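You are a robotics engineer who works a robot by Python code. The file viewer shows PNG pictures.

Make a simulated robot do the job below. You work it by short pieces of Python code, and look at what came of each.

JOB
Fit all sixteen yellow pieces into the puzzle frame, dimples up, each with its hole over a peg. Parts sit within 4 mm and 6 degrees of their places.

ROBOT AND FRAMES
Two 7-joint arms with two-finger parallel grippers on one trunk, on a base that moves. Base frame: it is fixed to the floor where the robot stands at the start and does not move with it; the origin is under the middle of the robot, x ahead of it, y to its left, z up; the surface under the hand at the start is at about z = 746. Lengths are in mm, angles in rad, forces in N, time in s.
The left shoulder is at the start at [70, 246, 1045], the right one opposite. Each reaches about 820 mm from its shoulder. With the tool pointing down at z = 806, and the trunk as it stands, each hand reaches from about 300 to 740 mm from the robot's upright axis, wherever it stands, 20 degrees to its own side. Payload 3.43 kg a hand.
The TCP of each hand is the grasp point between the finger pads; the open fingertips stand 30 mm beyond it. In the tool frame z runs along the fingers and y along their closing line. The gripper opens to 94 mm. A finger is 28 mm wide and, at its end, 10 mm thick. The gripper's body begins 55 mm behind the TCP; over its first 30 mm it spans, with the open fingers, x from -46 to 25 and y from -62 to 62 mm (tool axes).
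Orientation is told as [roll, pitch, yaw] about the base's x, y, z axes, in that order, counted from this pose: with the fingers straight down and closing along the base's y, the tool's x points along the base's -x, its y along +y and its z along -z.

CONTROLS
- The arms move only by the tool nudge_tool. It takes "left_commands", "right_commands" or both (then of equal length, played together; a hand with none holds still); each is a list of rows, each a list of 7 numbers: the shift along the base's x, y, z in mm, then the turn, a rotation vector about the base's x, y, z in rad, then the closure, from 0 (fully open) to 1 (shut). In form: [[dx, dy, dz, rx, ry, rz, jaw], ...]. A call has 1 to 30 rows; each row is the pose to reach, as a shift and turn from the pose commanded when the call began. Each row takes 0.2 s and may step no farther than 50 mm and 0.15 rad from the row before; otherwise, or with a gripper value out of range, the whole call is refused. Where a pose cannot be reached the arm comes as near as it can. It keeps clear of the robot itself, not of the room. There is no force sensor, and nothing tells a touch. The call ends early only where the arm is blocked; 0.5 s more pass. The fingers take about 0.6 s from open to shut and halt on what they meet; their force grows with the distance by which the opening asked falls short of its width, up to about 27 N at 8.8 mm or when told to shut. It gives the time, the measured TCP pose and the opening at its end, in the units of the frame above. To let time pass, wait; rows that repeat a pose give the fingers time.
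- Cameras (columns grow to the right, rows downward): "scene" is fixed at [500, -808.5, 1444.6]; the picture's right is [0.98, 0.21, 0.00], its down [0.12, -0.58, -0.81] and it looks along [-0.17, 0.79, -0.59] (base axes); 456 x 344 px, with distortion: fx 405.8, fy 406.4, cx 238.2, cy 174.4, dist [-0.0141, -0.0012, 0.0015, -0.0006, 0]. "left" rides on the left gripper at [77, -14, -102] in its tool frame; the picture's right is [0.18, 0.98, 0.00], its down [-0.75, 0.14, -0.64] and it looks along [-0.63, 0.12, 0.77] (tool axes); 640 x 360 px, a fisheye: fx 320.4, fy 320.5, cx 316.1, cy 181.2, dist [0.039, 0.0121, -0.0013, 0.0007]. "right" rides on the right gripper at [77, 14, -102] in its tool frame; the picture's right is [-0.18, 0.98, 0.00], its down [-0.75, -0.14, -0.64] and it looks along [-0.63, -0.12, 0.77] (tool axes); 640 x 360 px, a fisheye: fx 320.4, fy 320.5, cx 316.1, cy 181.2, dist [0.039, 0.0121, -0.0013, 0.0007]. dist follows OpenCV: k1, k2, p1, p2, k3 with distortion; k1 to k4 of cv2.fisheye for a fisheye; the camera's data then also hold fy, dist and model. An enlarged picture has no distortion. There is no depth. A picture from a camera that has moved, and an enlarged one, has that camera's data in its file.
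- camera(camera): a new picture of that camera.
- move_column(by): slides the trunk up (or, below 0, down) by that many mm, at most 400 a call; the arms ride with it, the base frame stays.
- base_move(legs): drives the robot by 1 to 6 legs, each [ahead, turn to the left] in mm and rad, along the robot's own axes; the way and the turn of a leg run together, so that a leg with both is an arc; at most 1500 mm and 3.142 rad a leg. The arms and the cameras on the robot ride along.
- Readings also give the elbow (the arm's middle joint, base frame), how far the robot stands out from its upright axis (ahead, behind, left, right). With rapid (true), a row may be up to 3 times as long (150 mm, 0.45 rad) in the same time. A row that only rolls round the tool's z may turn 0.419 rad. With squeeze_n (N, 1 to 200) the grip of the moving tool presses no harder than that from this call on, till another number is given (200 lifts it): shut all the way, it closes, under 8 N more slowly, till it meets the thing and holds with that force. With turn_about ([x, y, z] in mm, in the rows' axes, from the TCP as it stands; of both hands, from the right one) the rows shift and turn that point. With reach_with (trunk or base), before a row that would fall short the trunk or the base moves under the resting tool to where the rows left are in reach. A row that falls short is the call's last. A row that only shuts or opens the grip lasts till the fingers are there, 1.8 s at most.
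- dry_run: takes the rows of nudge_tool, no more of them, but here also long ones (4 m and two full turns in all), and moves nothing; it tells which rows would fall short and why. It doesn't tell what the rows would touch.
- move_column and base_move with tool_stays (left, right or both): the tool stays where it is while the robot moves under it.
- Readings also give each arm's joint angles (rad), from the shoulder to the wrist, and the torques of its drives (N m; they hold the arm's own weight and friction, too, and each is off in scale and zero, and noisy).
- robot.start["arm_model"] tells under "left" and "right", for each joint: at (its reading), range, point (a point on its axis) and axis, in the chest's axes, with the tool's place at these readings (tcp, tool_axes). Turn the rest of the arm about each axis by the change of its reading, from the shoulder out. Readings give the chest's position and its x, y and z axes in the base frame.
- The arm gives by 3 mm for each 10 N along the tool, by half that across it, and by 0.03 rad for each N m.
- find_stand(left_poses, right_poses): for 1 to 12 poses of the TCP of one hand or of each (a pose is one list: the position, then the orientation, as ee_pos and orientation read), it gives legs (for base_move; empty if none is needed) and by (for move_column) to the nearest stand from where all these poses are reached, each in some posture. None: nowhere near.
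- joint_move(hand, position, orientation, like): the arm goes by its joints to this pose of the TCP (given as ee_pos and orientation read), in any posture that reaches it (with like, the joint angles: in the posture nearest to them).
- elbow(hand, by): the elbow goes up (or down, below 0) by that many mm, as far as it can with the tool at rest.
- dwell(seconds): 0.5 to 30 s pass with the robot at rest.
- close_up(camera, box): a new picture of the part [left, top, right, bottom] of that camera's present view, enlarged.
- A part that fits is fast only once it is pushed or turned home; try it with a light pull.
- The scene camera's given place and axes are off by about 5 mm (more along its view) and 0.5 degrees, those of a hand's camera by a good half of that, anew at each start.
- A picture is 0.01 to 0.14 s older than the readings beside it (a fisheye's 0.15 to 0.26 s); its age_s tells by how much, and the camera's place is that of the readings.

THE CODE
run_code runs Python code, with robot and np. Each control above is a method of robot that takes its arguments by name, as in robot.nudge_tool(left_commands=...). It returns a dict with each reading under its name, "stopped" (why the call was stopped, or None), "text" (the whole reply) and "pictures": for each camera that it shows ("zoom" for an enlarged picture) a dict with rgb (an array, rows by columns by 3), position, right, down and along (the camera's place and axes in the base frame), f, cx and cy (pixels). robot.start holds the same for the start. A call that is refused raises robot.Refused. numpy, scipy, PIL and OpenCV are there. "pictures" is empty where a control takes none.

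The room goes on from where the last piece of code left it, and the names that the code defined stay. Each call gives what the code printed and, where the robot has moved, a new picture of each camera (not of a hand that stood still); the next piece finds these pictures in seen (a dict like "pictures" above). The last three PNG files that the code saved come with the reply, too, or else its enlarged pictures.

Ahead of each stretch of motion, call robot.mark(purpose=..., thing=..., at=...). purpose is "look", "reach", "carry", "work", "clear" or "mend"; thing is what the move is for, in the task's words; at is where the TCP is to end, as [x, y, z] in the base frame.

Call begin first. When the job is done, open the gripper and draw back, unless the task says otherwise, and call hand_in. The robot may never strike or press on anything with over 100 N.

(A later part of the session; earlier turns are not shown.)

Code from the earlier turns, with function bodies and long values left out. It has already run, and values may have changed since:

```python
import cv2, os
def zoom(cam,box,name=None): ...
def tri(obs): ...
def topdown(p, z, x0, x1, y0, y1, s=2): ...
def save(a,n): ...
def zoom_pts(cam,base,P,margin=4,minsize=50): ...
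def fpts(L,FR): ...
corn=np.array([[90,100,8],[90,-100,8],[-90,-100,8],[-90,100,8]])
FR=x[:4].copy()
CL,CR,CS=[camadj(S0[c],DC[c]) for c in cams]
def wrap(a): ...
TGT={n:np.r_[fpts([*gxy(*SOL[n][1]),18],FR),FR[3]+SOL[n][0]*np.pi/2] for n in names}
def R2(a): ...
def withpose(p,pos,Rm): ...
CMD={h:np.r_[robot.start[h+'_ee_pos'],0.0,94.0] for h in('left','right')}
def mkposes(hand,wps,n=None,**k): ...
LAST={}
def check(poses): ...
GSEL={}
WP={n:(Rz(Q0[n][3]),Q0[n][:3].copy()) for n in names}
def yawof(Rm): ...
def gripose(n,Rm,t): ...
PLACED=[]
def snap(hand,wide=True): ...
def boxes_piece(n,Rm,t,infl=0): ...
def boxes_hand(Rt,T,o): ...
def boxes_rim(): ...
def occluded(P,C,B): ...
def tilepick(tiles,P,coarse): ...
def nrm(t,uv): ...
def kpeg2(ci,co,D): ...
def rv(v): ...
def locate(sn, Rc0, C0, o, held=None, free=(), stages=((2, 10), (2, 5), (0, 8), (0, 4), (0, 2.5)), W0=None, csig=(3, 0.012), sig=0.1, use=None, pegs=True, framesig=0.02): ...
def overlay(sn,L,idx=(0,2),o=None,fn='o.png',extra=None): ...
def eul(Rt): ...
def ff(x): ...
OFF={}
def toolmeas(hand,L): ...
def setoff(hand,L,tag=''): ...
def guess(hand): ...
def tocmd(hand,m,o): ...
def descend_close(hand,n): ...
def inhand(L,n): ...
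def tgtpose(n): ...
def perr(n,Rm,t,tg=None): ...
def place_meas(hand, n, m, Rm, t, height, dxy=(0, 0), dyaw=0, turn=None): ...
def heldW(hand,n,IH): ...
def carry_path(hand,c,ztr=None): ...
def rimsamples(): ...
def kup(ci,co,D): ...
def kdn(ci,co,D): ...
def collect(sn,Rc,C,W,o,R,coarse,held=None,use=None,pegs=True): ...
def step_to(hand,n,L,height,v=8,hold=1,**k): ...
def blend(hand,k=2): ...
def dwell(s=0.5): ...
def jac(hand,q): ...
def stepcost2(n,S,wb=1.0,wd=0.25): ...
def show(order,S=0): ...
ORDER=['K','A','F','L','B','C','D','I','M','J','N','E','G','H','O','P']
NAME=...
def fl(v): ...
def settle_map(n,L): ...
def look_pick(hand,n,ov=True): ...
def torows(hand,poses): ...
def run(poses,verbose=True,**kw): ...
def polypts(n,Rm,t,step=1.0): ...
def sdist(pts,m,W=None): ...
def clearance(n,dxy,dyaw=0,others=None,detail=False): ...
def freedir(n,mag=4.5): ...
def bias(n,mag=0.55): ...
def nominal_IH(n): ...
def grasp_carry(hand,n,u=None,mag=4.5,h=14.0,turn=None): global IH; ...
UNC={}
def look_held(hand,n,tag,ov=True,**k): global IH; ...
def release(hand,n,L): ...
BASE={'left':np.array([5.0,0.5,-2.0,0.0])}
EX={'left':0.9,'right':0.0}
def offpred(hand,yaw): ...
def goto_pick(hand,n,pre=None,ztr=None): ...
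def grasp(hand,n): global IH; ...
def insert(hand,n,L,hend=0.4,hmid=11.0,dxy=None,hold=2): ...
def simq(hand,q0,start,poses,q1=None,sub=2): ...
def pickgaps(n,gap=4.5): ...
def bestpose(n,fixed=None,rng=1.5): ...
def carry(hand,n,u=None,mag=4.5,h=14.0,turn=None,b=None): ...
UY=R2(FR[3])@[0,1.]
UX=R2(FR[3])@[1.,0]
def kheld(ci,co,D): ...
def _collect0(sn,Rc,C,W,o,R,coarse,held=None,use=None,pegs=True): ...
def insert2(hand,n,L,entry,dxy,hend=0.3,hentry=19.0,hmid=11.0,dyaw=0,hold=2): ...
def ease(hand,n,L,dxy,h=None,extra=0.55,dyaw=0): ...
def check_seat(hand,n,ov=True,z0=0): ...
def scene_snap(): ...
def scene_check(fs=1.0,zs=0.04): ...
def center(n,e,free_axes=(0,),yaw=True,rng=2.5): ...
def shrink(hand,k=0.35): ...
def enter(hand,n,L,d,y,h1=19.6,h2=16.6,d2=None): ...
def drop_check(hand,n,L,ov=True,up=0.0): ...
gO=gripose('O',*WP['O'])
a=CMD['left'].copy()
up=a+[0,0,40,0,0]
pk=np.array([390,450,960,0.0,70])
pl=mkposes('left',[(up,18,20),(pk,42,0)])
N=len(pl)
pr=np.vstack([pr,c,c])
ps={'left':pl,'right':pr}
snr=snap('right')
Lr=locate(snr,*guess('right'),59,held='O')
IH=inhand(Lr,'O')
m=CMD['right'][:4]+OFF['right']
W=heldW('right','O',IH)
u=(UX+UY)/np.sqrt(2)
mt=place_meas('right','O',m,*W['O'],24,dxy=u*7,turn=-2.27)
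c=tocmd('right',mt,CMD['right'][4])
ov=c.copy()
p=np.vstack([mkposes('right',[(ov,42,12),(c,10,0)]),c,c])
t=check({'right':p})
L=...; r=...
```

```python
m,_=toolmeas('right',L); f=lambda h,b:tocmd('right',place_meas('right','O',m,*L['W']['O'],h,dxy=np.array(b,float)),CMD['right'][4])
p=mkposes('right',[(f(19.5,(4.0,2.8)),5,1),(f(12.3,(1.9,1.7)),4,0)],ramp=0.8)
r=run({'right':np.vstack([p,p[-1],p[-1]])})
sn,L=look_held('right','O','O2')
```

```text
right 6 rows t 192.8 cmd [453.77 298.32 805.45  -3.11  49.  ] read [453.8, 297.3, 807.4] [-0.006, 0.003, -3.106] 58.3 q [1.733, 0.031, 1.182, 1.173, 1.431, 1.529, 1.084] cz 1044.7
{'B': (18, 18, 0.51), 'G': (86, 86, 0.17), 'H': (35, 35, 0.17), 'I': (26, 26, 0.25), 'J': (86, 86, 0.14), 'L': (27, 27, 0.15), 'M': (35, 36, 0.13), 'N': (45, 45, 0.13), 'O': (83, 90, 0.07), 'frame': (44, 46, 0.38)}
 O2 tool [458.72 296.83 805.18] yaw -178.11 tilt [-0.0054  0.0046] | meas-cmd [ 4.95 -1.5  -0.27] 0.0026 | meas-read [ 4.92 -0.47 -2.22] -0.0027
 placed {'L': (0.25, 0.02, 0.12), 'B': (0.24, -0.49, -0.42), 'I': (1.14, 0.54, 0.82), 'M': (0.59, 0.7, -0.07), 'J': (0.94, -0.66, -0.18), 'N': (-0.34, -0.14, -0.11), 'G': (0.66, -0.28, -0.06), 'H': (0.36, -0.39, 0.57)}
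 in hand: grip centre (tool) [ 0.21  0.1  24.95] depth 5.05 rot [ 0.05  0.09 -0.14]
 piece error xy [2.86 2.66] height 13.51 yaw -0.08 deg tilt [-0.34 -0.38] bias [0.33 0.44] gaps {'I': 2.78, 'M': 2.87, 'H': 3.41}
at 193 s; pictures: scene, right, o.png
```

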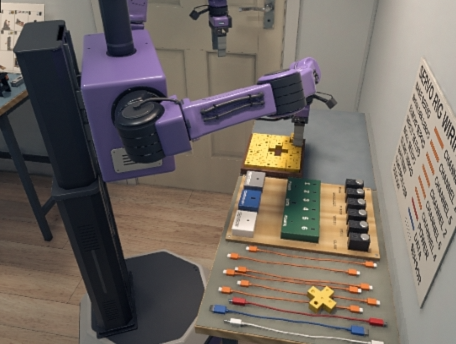

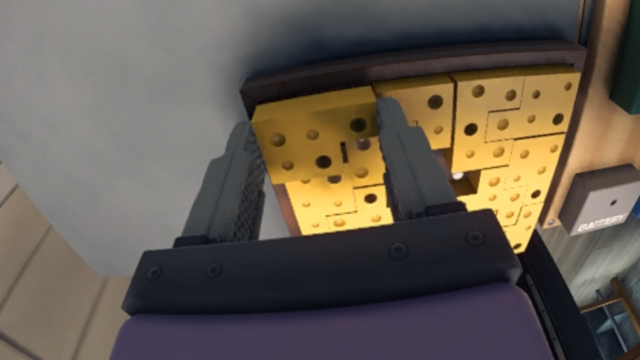

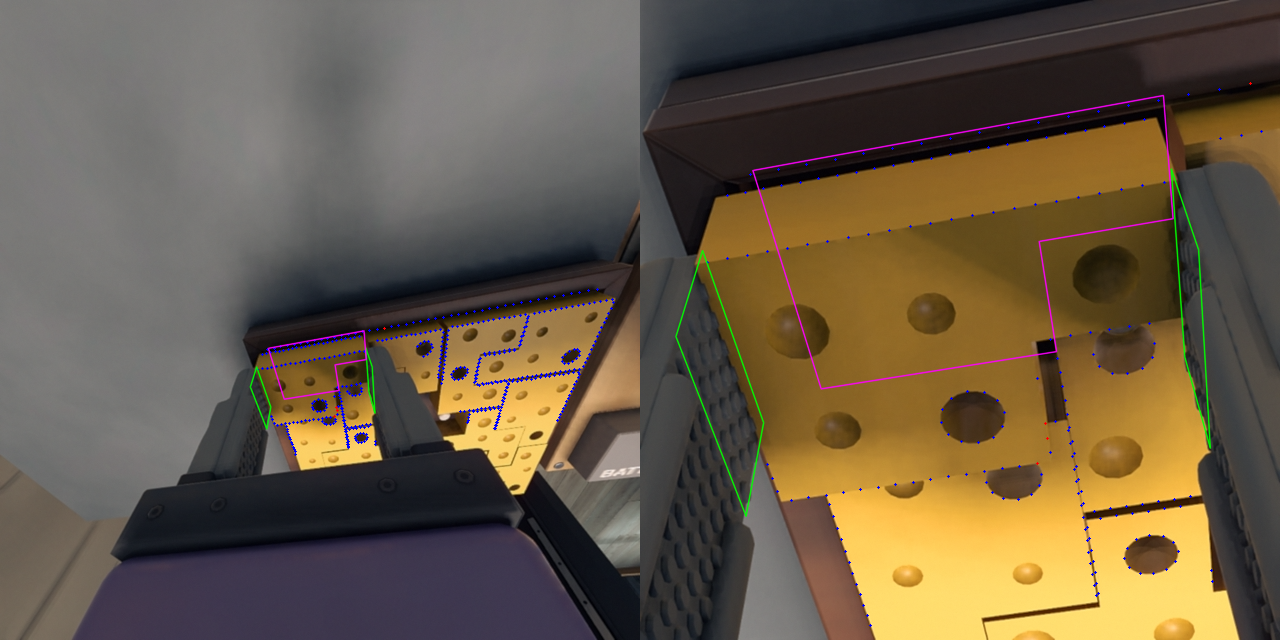

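```python
r=insert('right','O',L,dxy=(0.65,0.5),hend=6.8)
sn,L=look_held('right','O','O3')
```

```text
insert [[-0.4, -0.4, -0.5], [-1.7, -1.7, -2.0], [-2.2, -2.2, -5.3], [-2.2, -2.2, -6.7]]
right 6 rows t 194.1 cmd [451.56 296.17 798.74  -3.11  49.  ] read [452.3, 293.9, 800.5] [-0.004, 0.003, -3.108] 58.3 q [1.724, 0.038, 1.178, 1.19, 1.424, 1.513, 1.103] cz 1044.7
{'B': (15, 15, 0.36), 'G': (86, 86, 0.17), 'H': (31, 31, 0.13), 'I': (23, 24, 0.11), 'J': (85, 85, 0.12), 'L': (28, 28, 0.13), 'M': (31, 34, 0.11), 'N': (42, 43, 0.09), 'O': (61, 67, 0.1), 'frame': (45, 45, 0.18)}
 O3 tool [456.25 294.23 798.01] yaw -178.14 tilt [-0.005   0.0047] | meas-cmd [ 4.69 -1.93 -0.73] 0.0008 | meas-read [ 3.95  0.33 -2.49] -0.0011
 placed {'L': (0.38, 0.02, 0.11), 'B': (0.39, -0.47, -0.45), 'I': (0.99, 0.5, 0.8), 'M': (0.68, 0.71, -0.11), 'J': (1.03, -0.65, -0.19), 'N': (-0.26, -0.13, -0.11), 'G': (0.74, -0.26, -0.06), 'H': (0.49, -0.42, 0.51)}
 in hand: grip centre (tool) [ 0.07  0.11 25.19] depth 4.81 rot [ 0.24 -0.01 -0.06]
 piece error xy [0.23 0.09] height 6.11 yaw -0.18 deg tilt [-0.24 -0.53] bias [0.33 0.44] gaps {'I': 0.12, 'M': 0.38, 'H': 0.53}
at 194 s; pictures: scene, right, o.png
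```

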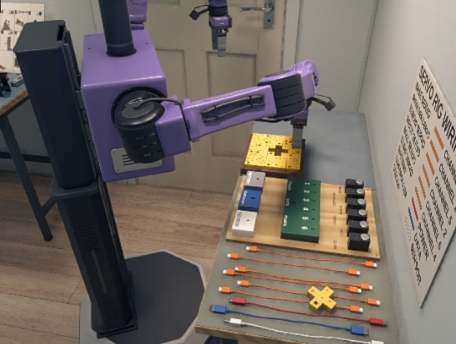

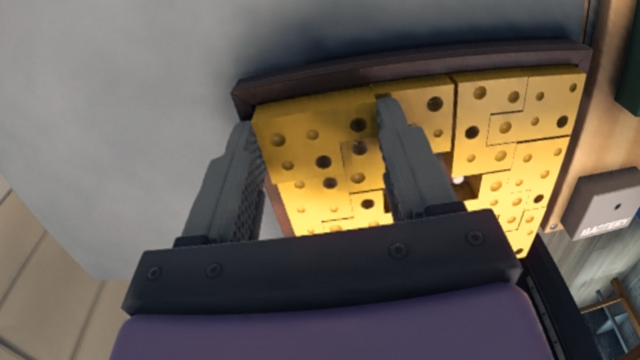

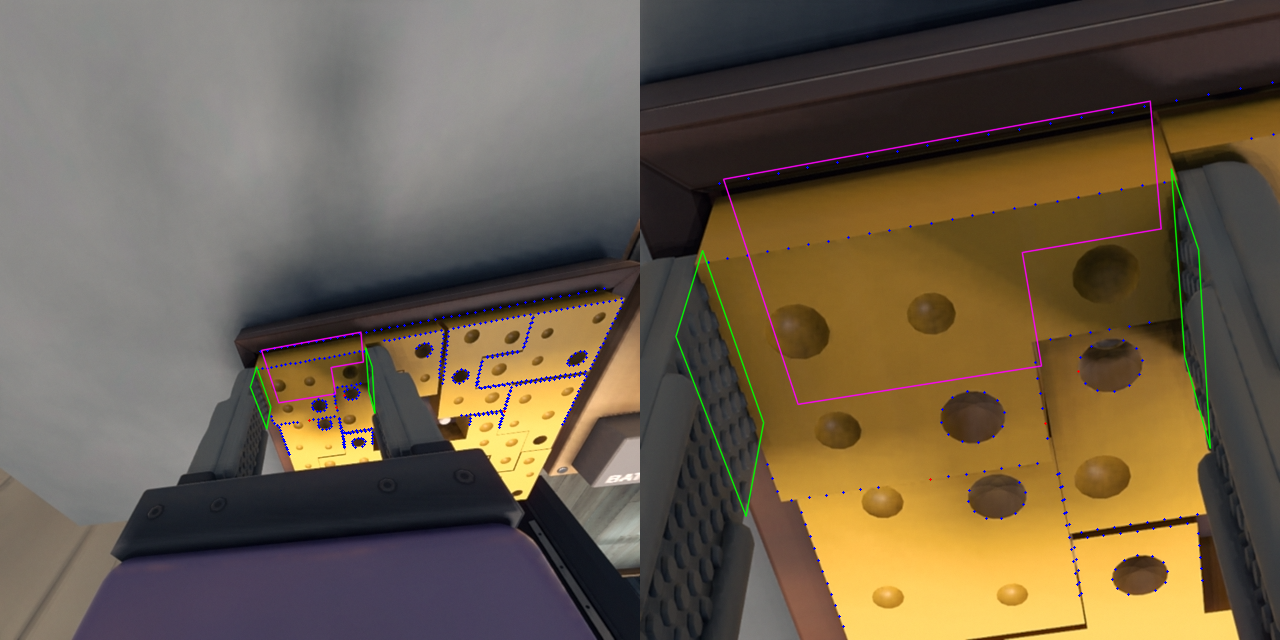

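```python
sn,L,ok=drop_check('right','O',L,up=0.6); print(ok)
print('green box',tri([(CR,(343,33)),(CL,(77,33)),(CS,(287,179))]))
GSEL['P']=dict(k=3,c=np.array([0,20.]),w=59.,drop=True,y1=wrap(yawof(WP['P'][0])-np.pi/2),y2=wrap(TGT['P'][3]-np.pi/2))
print(np.degrees([GSEL['P']['y1'],GSEL['P']['y2']]))
if ok:
    BASE['right']=np.array([3.8,-1.5,-1.3,0.0])
    r=goto_pick('right','P',ztr=845)
    sn,L,ok=look_pick('right','P')
```

```text
{'B': (12, 12, 0.18), 'G': (86, 86, 0.16), 'H': (53, 53, 0.14), 'I': (44, 44, 0.15), 'J': (80, 80, 0.13), 'L': (28, 28, 0.12), 'M': (27, 31, 0.08), 'N': (42, 43, 0.06), 'O': (72, 86, 0.1), 'frame': (44, 45, 0.15)}
 Orel tool [456.32 294.53 798.4 ] yaw -178.11 tilt [-0.0039  0.0047] | meas-cmd [ 4.76 -1.64 -0.94] 0.0013 | meas-read [ 4.52 -1.27 -2.3 ] -0.0006
 released: xy [0.4 0.2] height 0.26 yaw 0.18 tilt [-0.27  0.04]
True
green box (array([448.99890609,  98.69417928, 759.59814095]), [4.2, 3.6, 3.1])
[-123.51856396  -87.89420923]
right 22 rows t 199.4 cmd [ 558.19 -272.33  799.46   -2.16   68.  ] read [558.0, -274.0, 801.1] [-0.006, 0.001, -2.154] 67.3 q [2.271, 1.918, 0.855, 1.977, 0.705, 1.977, -1.0] cz 1046.1
{'P': (102, 116, 0.1)}
 Ppick tool [ 561.58 -273.87  798.2 ] yaw -123.51 tilt [-0.0083  0.0001] | meas-cmd [ 3.39 -1.55 -1.26] 0.0001 | meas-read [ 3.58  0.13 -2.9 ] -0.0017
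 piece moved [ 1.3   0.02 -0.  ] -0.03
at 199 s; pictures: scene, right, o.png
```

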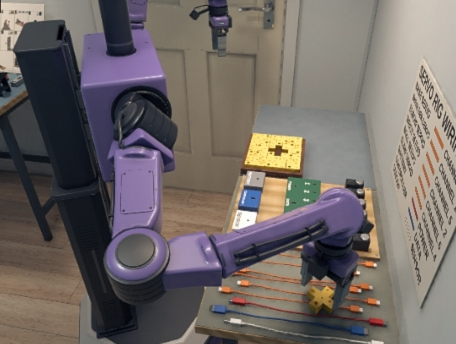

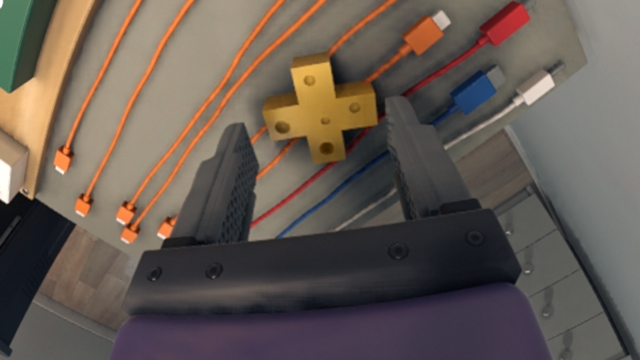

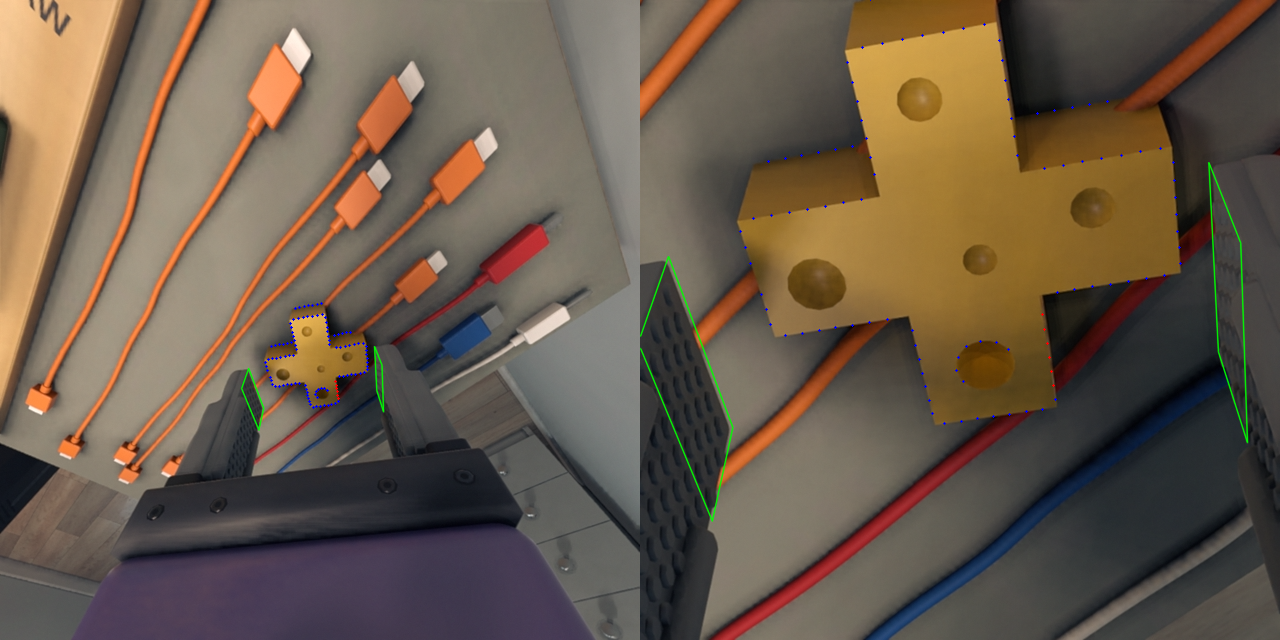

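```python
DEPTH=5.6
grasp('right','P')
BASE['right']=np.array([3.8,-1.7,-0.9,0.001]); EX['right']=1.0
m=CMD['right'][:4]+OFF['right']; W=heldW('right','P',IH); u=(UX+UY)/np.sqrt(2)
mt=place_meas('right','P',m,*W['P'],26,dxy=u*4.5+[0.4,0],turn=0.62); OFF['right']=offpred('right',mt[3]); c=tocmd('right',mt,CMD['right'][4])
up=CMD['right'].copy(); up[2]=842; ov=c.copy(); ov[:2]+=u*8; ov[2]=838
p=np.vstack([mkposes('right',[(up,22,25),(ov,45,8),(c,9,0)]),c,c]); t=check({'right':p}); print(t)
if t.startswith('every'):
    robot.mark(purpose='carry',thing=NAME['P'],at=fl(mt[:3]-np.r_[u*4.5,19.5]))
    r=run({'right':p})
    for m_ in PLACED: UNC[m_]=0.4
    sn,L=look_held('right','P','P1')
```

```text
grip 58.1 of 59.0
every row is in reach
right 20 rows t 205.2 cmd [403.24 236.35 818.03  -1.54  49.  ] read [403.2, 235.9, 819.1] [-0.002, -0.004, -1.533] 58.1 q [1.866, 0.22, 1.154, 1.613, 1.447, 1.45, -0.248] cz 1043.1
{'A': (100, 100, 0.12), 'B': (33, 33, 0.2), 'C': (8, 8, 0.08), 'D': (84, 84, 0.13), 'E': (7, 7, 0.08), 'F': (19, 19, 0.07), 'G': (18, 18, 0.04), 'H': (85, 86, 0.15), 'I': (59, 63, 0.06), 'J': (14, 14, 0.07), 'K': (68, 69, 0.14), 'L': (81, 85, 0.12), 'M': (39, 40, 0.12), 'N': (30, 30, 0.05), 'O': (86, 86, 0.16), 'P': (88, 101, 0.14), 'frame': (25, 40, 0.36)}
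 P1 tool [407.53 236.52 817.51] yaw -87.84 tilt [-0.0016 -0.0035] | meas-cmd [ 4.29  0.17 -0.52] 0.0019 | meas-read [ 4.33  0.62 -1.59] -0.0001
 placed {'K': (0.13, 0.11, -0.15), 'A': (-0.24, -0.19, 0.27), 'F': (-0.13, -0.07, -0.06), 'L': (0.22, 0.13, 0.0), 'B': (0.21, -0.47, -0.46), 'D': (-0.37, -0.37, 0.15), 'I': (0.6, -0.07, 1.16), 'M': (0.6, 0.72, 0.09), 'N': (-0.39, -0.1, -0.06), 'G': (0.6, -0.17, -0.07), 'H': (0.42, -0.43, 0.35), 'O': (-0.01, 0.17, 0.17)}
 in hand: grip centre (tool) [-0.52 -0.08 23.18] depth 6.82 rot [-0.41 -0.05  0.02]
 piece error xy [4.01 3.49] height 27.60 yaw 0.03 deg tilt [-0.32  0.24] bias [0. 0.] gaps {'K': 4.98, 'L': -2.22, 'B': 4.68, 'I': -2.77, 'M': -2.5, 'J': -2.13}
at 205 s; pictures: scene, right, o.png
```

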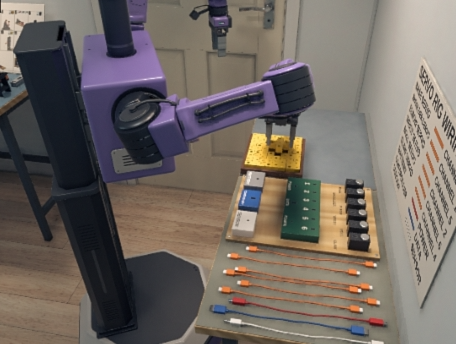

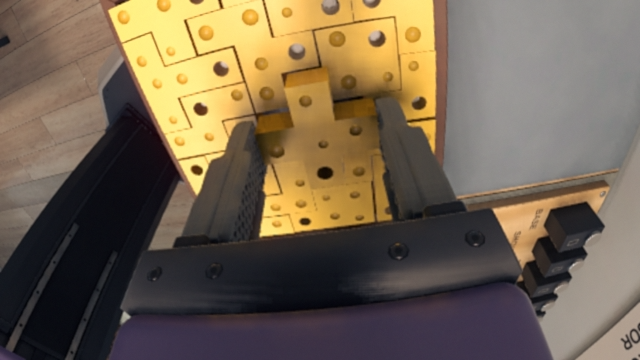

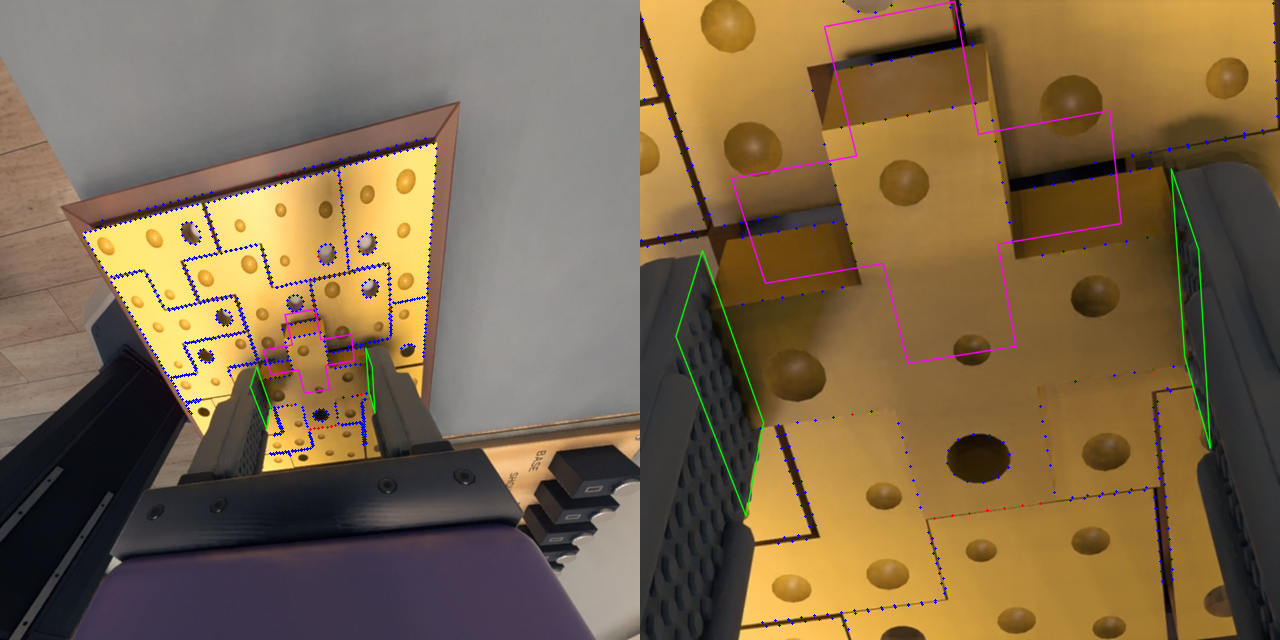

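```python
settle_map('J',L)
e=perr('P',*L['W']['P']); d,y=center('P',np.array([0.4,-0.4,0,0.]),free_axes=(0,1))
OFF['right'][2]=-0.7
r=run({'right':step_to('right','P',L,19.6,v=4,hold=2,dxy=d,dyaw=y)})
sn,L=look_held('right','P','P2')
```

```text
best [ 0.63 -0.41] yaw -0.02 {'K': 2.08, 'F': 1.72, 'L': 1.39, 'B': 0.98, 'I': 0.97, 'M': 1.01, 'J': 0.97}
 step [-3.373 -3.902 -7.82  -0.001]
right 6 rows t 206.5 cmd [399.86 232.45 810.21  -1.54  49.  ] read [400.4, 229.9, 811.8] [-0.003, -0.004, -1.533] 58.1 q [1.857, 0.229, 1.147, 1.639, 1.435, 1.433, -0.222] cz 1043.1
{'A': (100, 100, 0.1), 'B': (42, 42, 0.25), 'C': (8, 8, 0.09), 'D': (84, 84, 0.1), 'F': (18, 20, 0.08), 'G': (7, 7, 0.05), 'H': (86, 86, 0.19), 'I': (71, 72, 0.12), 'J': (20, 20, 0.09), 'K': (68, 68, 0.13), 'L': (90, 90, 0.11), 'M': (46, 46, 0.12), 'N': (37, 37, 0.13), 'O': (86, 86, 0.09), 'P': (88, 101, 0.11), 'frame': (27, 40, 0.17)}
 P2 tool [403.43 231.91 808.9 ] yaw -87.88 tilt [-0.0024 -0.0037] | meas-cmd [ 3.56 -0.54 -1.31] 0.0022 | meas-read [ 3.03  2.01 -2.9 ] -0.0008
 placed {'K': (0.14, 0.17, -0.17), 'A': (-0.22, -0.14, 0.25), 'F': (-0.13, -0.03, -0.11), 'L': (0.24, 0.16, -0.01), 'B': (0.19, -0.31, -0.43), 'D': (-0.34, -0.34, 0.12), 'I': (0.6, -0.07, 1.22), 'M': (0.57, 0.75, 0.11), 'J': (0.85, -0.45, -0.23), 'N': (-0.46, -0.05, -0.05), 'H': (0.44, -0.4, 0.35), 'O': (-0.02, 0.16, 0.15)}
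 in hand: grip centre (tool) [-0.51 -0.08 23.17] depth 6.83 rot [-0.43 -0.    0.04]
 piece error xy [-0.13 -1.11] height 19.00 yaw -0.02 deg tilt [-0.3  0.2] bias [0. 0.] gaps {'K': 2.27, 'F': 0.91, 'L': 0.59, 'B': 0.15, 'I': 1.62, 'M': 1.77, 'J': 0.26}
at 207 s; pictures: scene, right, o.png
```

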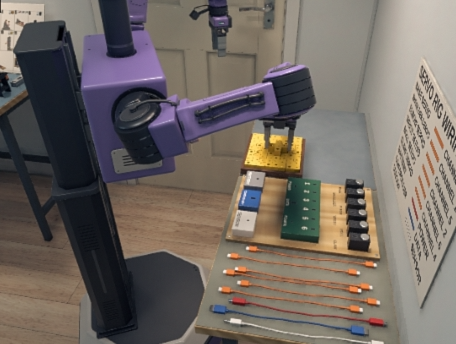

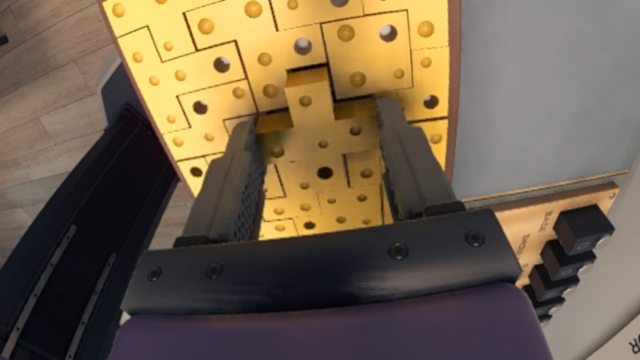

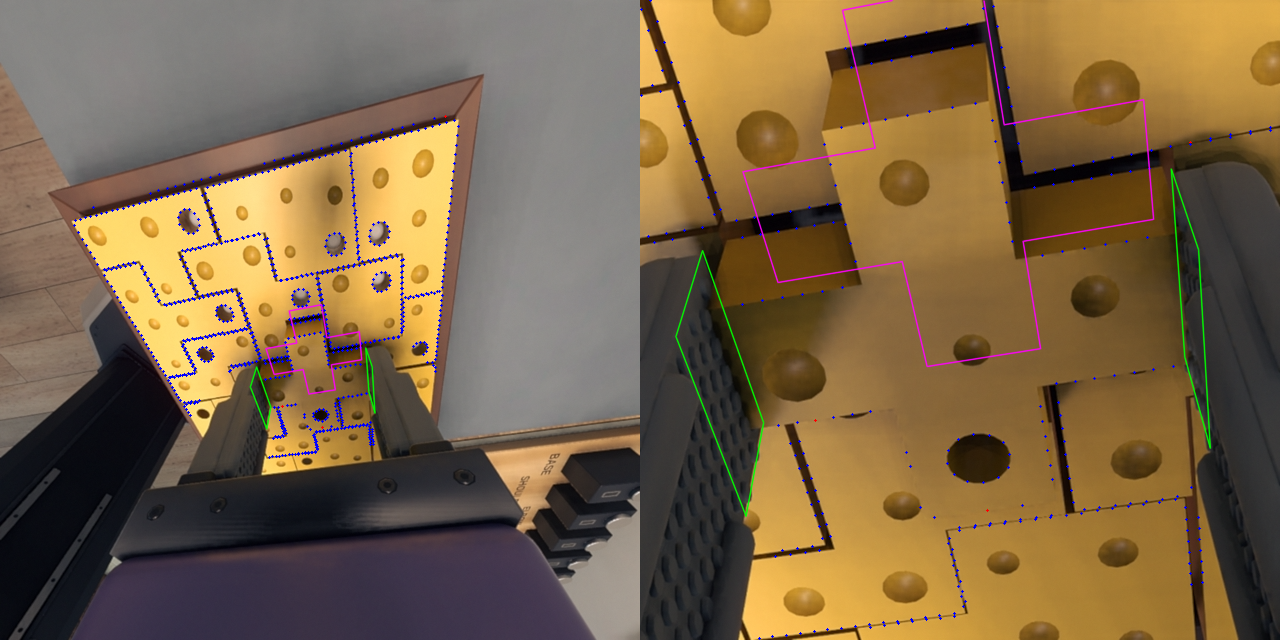

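```python
c1=CMD['right']+np.r_[0.85,0.95,-0.1,0,0]; c2=c1+[0,0,-1.0,0,0]; c3=c1+[0,0,-2.3,0,0]
r=run({'right':np.array([c1,c2,c3,c3,c3])})
sn,L=look_held('right','P','P3')
```

```text
right 5 rows t 207.6 cmd [400.71 233.4  807.81  -1.54  49.  ] read [401.3, 230.8, 808.4] [-0.003, -0.004, -1.533] 58.1 q [1.85, 0.227, 1.143, 1.632, 1.433, 1.429, -0.223] cz 1043.1
{'A': (100, 100, 0.11), 'B': (31, 31, 0.32), 'C': (9, 9, 0.09), 'D': (84, 84, 0.1), 'F': (15, 15, 0.04), 'G': (8, 8, 0.05), 'H': (86, 86, 0.18), 'I': (55, 55, 0.1), 'J': (19, 19, 0.08), 'K': (61, 62, 0.11), 'L': (90, 90, 0.13), 'M': (39, 39, 0.08), 'N': (28, 28, 0.16), 'O': (86, 86, 0.09), 'P': (72, 81, 0.11), 'frame': (25, 40, 0.22)}
 P3 tool [404.27 232.5  806.4 ] yaw -87.88 tilt [-0.0027 -0.004 ] | meas-cmd [ 3.56 -0.9  -1.41] 0.0022 | meas-read [ 2.97  1.7  -2.  ] -0.0008
 placed {'K': (0.13, 0.21, -0.17), 'A': (-0.21, -0.1, 0.24), 'F': (-0.14, -0.05, -0.13), 'L': (0.24, 0.19, -0.02), 'B': (0.18, -0.3, -0.44), 'D': (-0.32, -0.3, 0.1), 'I': (0.6, -0.06, 1.19), 'M': (0.55, 0.76, 0.06), 'J': (0.85, -0.43, -0.25), 'N': (-0.48, -0.02, -0.03), 'H': (0.45, -0.39, 0.35), 'O': (-0.01, 0.17, 0.13)}
 in hand: grip centre (tool) [-0.48 -0.05 23.11] depth 6.89 rot [-0.5   0.02 -0.01]
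 piece error xy [ 0.76 -0.49] height 16.56 yaw 0.02 deg tilt [-0.36  0.2 ] bias [0. 0.] gaps {'K': 2.29, 'F': 1.82, 'L': 1.48, 'B': 0.7, 'I': 0.89, 'M': 0.84, 'J': 0.82}
at 208 s; pictures: scene, o.png
```

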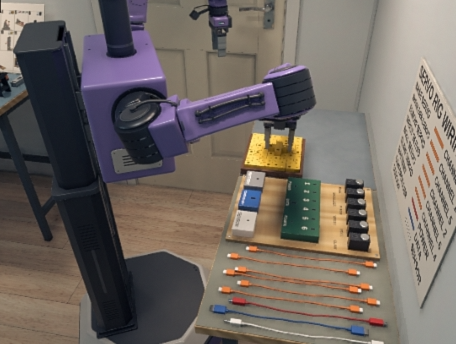

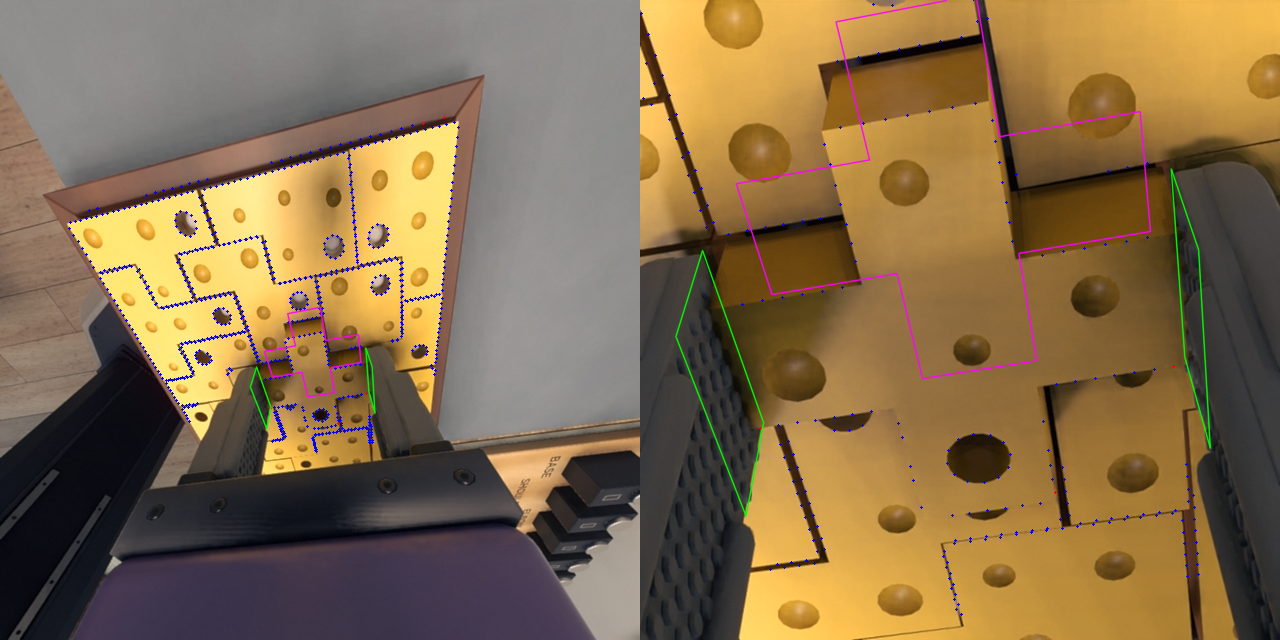

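```python
r=insert('right','P',L,dxy=(0.4,-0.25),hend=8.1)
sn,L=look_held('right','P','P4')
```

```text
insert [[-0.1, 0.0, -1.0], [-0.2, 0.2, -3.6], [-0.4, 0.2, -6.7], [-0.4, 0.2, -8.5]]
right 6 rows t 209.0 cmd [400.36 233.64 799.35  -1.54  49.  ] read [399.7, 231.0, 801.0] [-0.003, -0.004, -1.533] 58.1 q [1.836, 0.222, 1.138, 1.628, 1.426, 1.415, -0.215] cz 1043.1
{'A': (100, 100, 0.08), 'B': (39, 39, 0.27), 'C': (8, 8, 0.08), 'D': (84, 84, 0.08), 'F': (16, 16, 0.04), 'G': (4, 4, 0.07), 'H': (85, 86, 0.18), 'I': (59, 59, 0.06), 'J': (25, 25, 0.12), 'K': (60, 60, 0.11), 'L': (90, 90, 0.12), 'M': (37, 37, 0.08), 'N': (20, 21, 0.14), 'O': (86, 86, 0.09), 'P': (73, 81, 0.1), 'frame': (28, 40, 0.25)}
 P4 tool [403.83 232.64 798.37] yaw -87.89 tilt [-0.0024 -0.0029] | meas-cmd [ 3.47 -1.   -0.99] 0.0024 | meas-read [ 4.13  1.64 -2.63] -0.0010
 placed {'K': (0.13, 0.24, -0.18), 'A': (-0.22, -0.07, 0.22), 'F': (-0.16, -0.05, -0.13), 'L': (0.24, 0.22, -0.04), 'B': (0.2, -0.29, -0.4), 'D': (-0.32, -0.27, 0.08), 'I': (0.61, -0.04, 1.15), 'M': (0.55, 0.77, 0.03), 'J': (0.81, -0.42, -0.23), 'N': (-0.5, -0.0, -0.05), 'H': (0.46, -0.37, 0.34), 'O': (-0.01, 0.17, 0.12)}
 in hand: grip centre (tool) [-0.4  -0.03 22.99] depth 7.01 rot [-0.41  0.13  0.03]
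 piece error xy [ 0.31 -0.2 ] height 8.65 yaw -0.02 deg tilt [-0.27  0.02] bias [0. 0.] gaps {'K': 1.78, 'F': 1.41, 'L': 1.08, 'B': 0.88, 'I': 0.76, 'M': 1.26, 'J': 1.12}
at 209 s; pictures: scene, right, o.png
```

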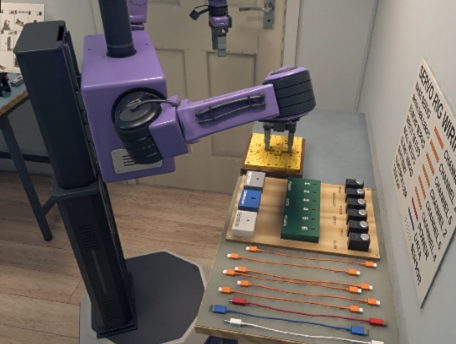

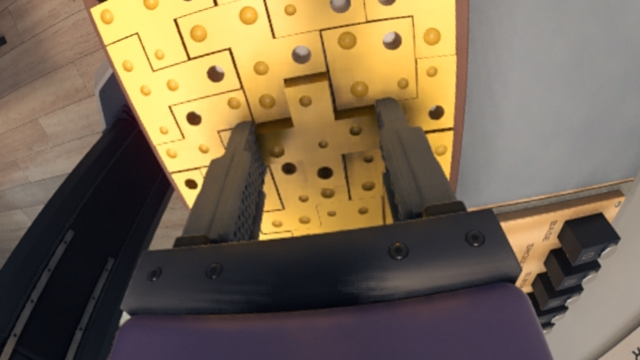

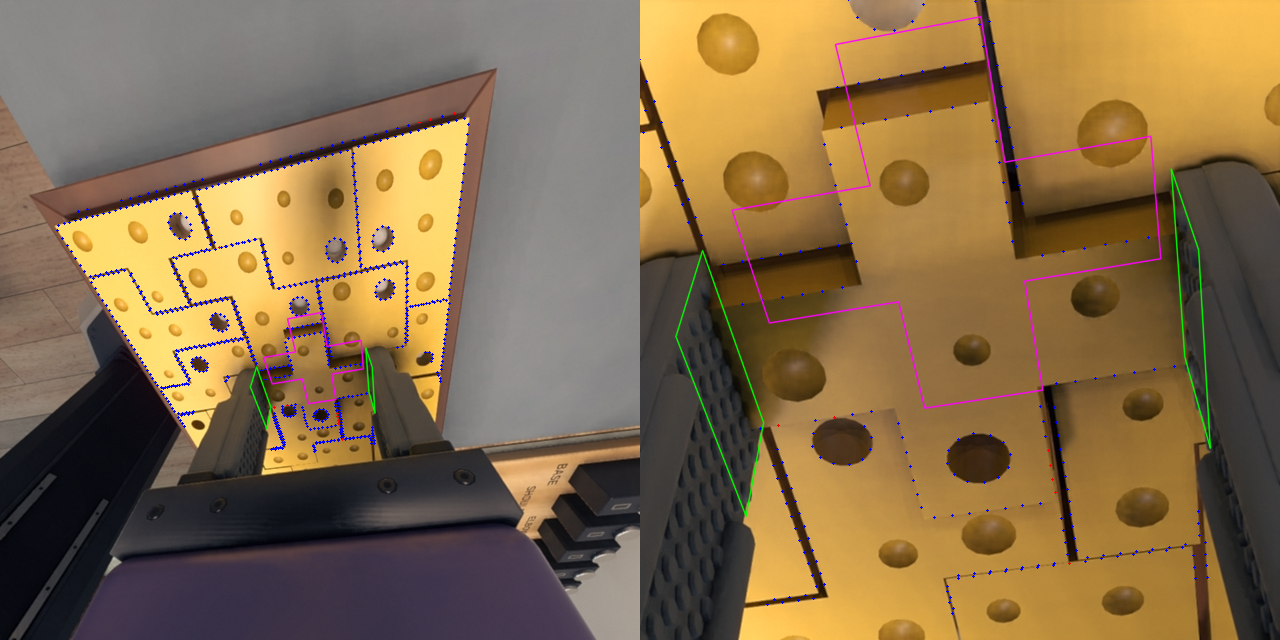

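```python
sn,L,ok=drop_check('right','P',L); print(ok)
```

```text
{'A': (100, 100, 0.1), 'B': (70, 70, 0.12), 'C': (5, 5, 0.09), 'D': (84, 84, 0.1), 'F': (28, 28, 0.02), 'G': (11, 11, 0.04), 'H': (85, 86, 0.17), 'I': (66, 66, 0.12), 'J': (37, 37, 0.13), 'K': (57, 58, 0.11), 'L': (98, 98, 0.09), 'M': (40, 40, 0.07), 'N': (21, 21, 0.13), 'O': (86, 86, 0.09), 'P': (96, 96, 0.05), 'frame': (23, 40, 0.27)}
 Prel tool [403.96 232.93 798.03] yaw -87.90 tilt [-0.0027 -0.0036] | meas-cmd [ 3.6  -0.72 -1.33] 0.0023 | meas-read [ 4.06  1.53 -2.57] -0.0011
 released: xy [ 0.36 -0.22] height 0.01 yaw -0.00 tilt [-0.06  0.14]
True
at 210 s; pictures: scene, right, o.png
```

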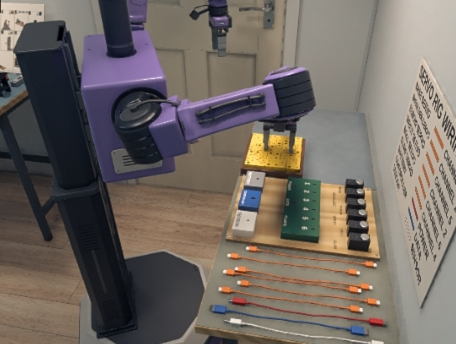

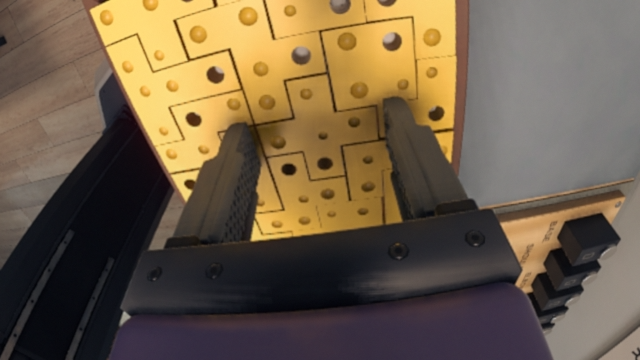

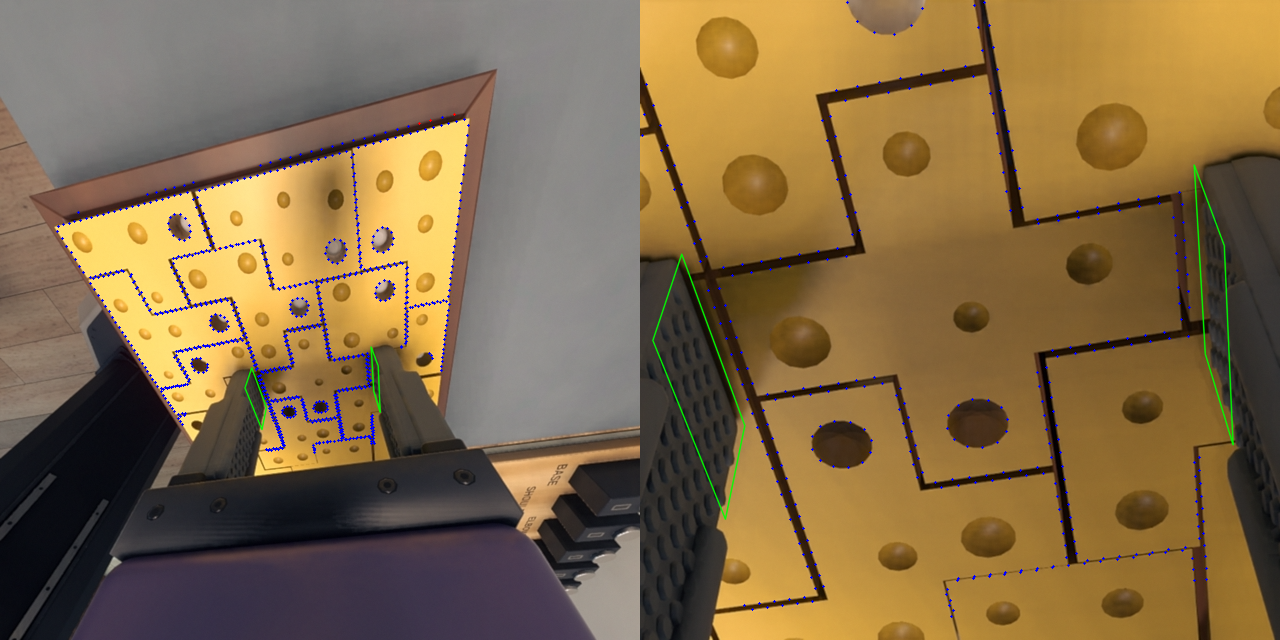

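```python
a=CMD['right'].copy(); up=a+[0,0,30,0,0]; pk=a+[20,-110,170,0,0]; pk[4]=94
pr=mkposes('right',[(up,18,16),(pk,40,0)]); pr=np.vstack([pr,pk,pk])
pl=np.repeat(CMD['left'][None],len(pr),0); pl[:,4]=np.minimum(94,70+6*np.arange(1,len(pr)+1))
t=check({'right':pr,'left':pl}); print(t)
if t.startswith('every'):
    robot.mark(purpose='clear',thing='finished puzzle',at=fl(pk))
    r=run({'right':pr,'left':pl})
    sn=snap('right'); fr={m:np.array([.6,.6,1.0,.01,.01,.02]) for m in PLACED}
    L=locate(sn,*guess('right'),94,free=fr); print(L['st'])
    for m in ORDER:
        e=perr(m,*L['W'][m]); print(m,np.round(e[:3],2),'yaw %.2f'%np.degrees(e[3]),'tilt',np.round(np.degrees(L['W'][m][0][:2,2]),2))
    pz=zoom_pts('right',withpose(sn['base'],L['C'],L['Rc']),fpts(corn,FR),margin=4); q=withpose(pz,L['C'],L['Rc'])
    save(topdown(q,766.7,285,505,115,350,4),'top.png')
    pk_=zoom('scene',[238,122,314,180]); save(cv2.resize(pk_['rgb'],None,fx=2,fy=2,interpolation=cv2.INTER_CUBIC),'sc.png')
    pn=zoom('scene',[190,165,400,344]); save(cv2.resize(pn['rgb'],None,fx=1.6,fy=1.6,interpolation=cv2.INTER_CUBIC),'near.png')
```

```text
every row is in reach
right 10 rows t 212.0 cmd [420.36 123.64 969.35  -1.54  94.  ] read [421.5, 121.9, 971.7] [-0.006, -0.003, -1.53] 92.1 q [2.231, 0.621, 1.203, 1.923, 1.553, 1.738, -0.476] cz 1043.1
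left 10 rows t 212.0 cmd [126.52 581.89 960.     0.5   94.  ] read [128.4, 581.6, 962.2] [-0.002, -0.001, 0.502] 93.6 q [2.964, 0.115, -0.553, 1.974, 0.302, -1.119, -0.258] cz 1043.1
{'A': (100, 100, 0.19), 'B': (98, 98, 0.22), 'C': (72, 72, 0.08), 'F': (84, 84, 0.14), 'G': (86, 86, 0.16), 'H': (35, 35, 0.2), 'I': (66, 72, 0.34), 'J': (90, 100, 0.17), 'K': (84, 84, 0.15), 'L': (87, 87, 0.33), 'M': (70, 70, 0.15), 'N': (75, 75, 0.13), 'O': (36, 36, 0.24), 'P': (73, 96, 0.28)}
K [0.02 0.04 0.21] yaw -0.09 tilt [-0.19  0.03]
A [-0.49 -0.15  0.15] yaw 0.31 tilt [ 0.29 -0.11]
F [ 0.04 -0.17  0.41] yaw -0.17 tilt [-0.23 -0.07]
L [-0.02  0.34 -0.55] yaw -0.26 tilt [0.01 0.09]
B [ 0.09 -0.58  0.04] yaw -0.42 tilt [0.28 0.17]
C [-0.23 -0.44 -0.38] yaw -0.36 tilt [-0.15 -0.04]
D [-0.32 -0.27  0.  ] yaw 0.08 tilt [0. 0.]
I [ 0.56  0.17 -0.84] yaw 1.09 tilt [-0.    0.13]
M [ 0.75  0.64 -0.6 ] yaw -0.03 tilt [0.01 0.04]
J [ 0.88 -0.57  0.89] yaw -0.16 tilt [-0.13 -0.01]
N [-0.49 -0.07 -0.28] yaw -0.31 tilt [ 0.15 -0.11]
E [-0.26 -0.65  0.  ] yaw -0.30 tilt [0. 0.]
G [ 0.61 -0.19  0.27] yaw -0.18 tilt [-0.17 -0.18]
H [ 0.61 -0.01  0.04] yaw -0.10 tilt [0.02 0.03]
O [ 0.16  0.52 -0.03] yaw 0.65 tilt [0.01 0.03]
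P [ 0.46 -0.42  0.62] yaw -0.04 tilt [-0.01 -0.1 ]
at 212 s; pictures: scene, right, left, top.png, sc.png, near.png
```

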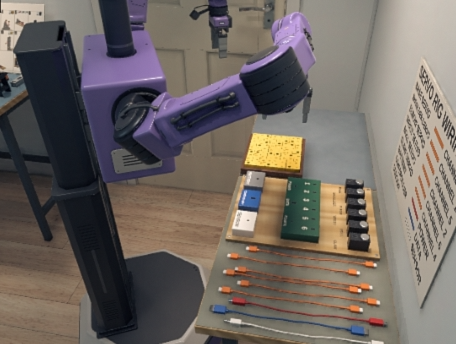

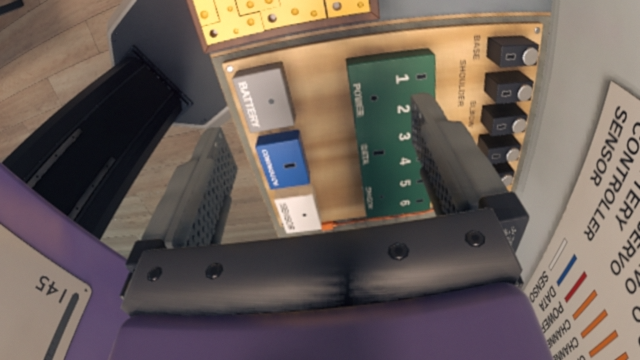

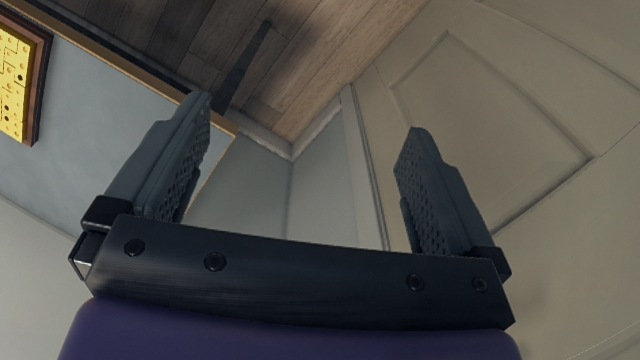

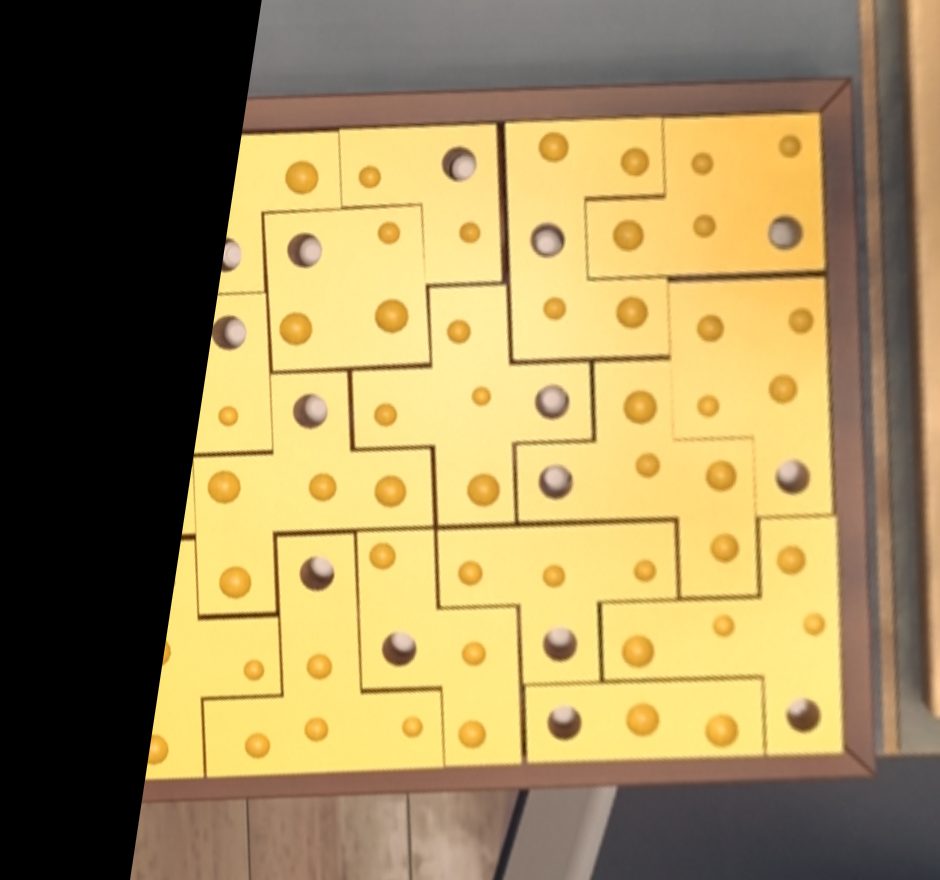

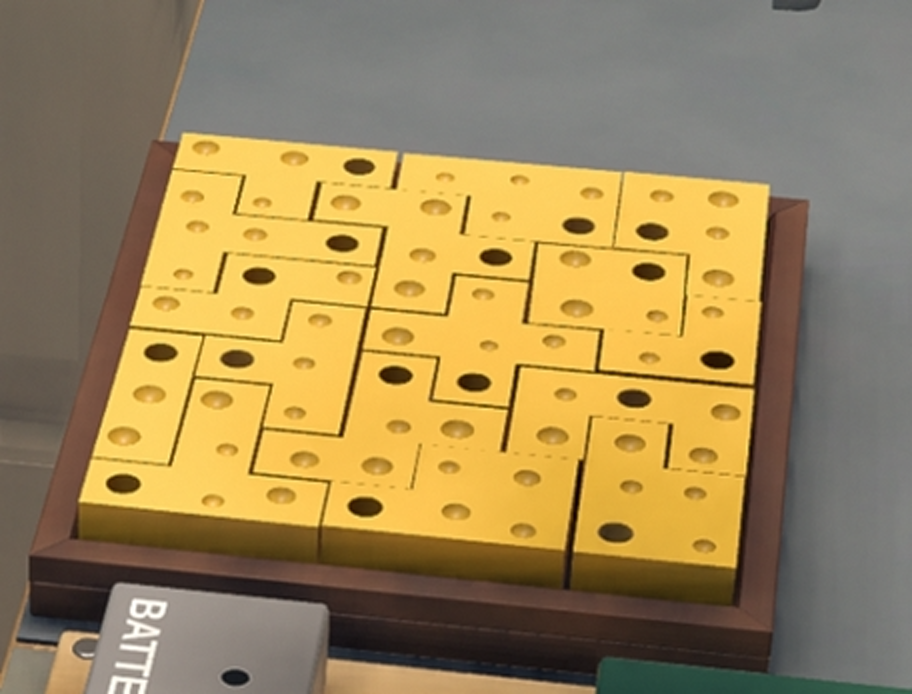

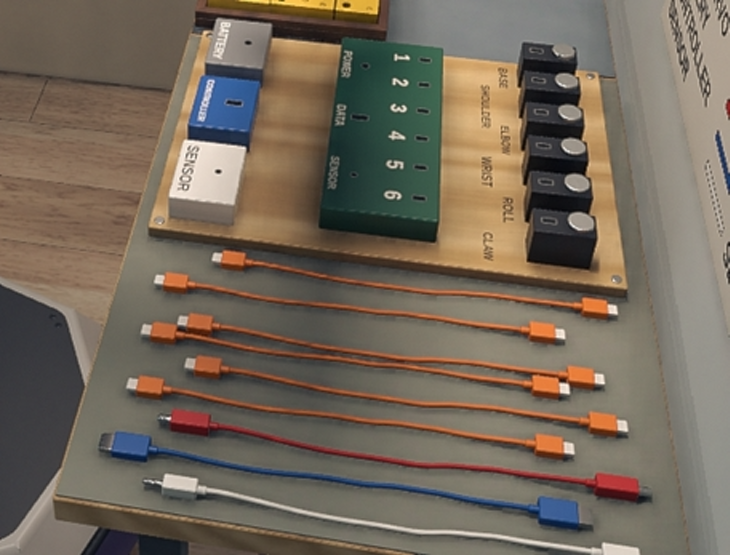

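Request:
hand_in()

```text
Handed in.
```

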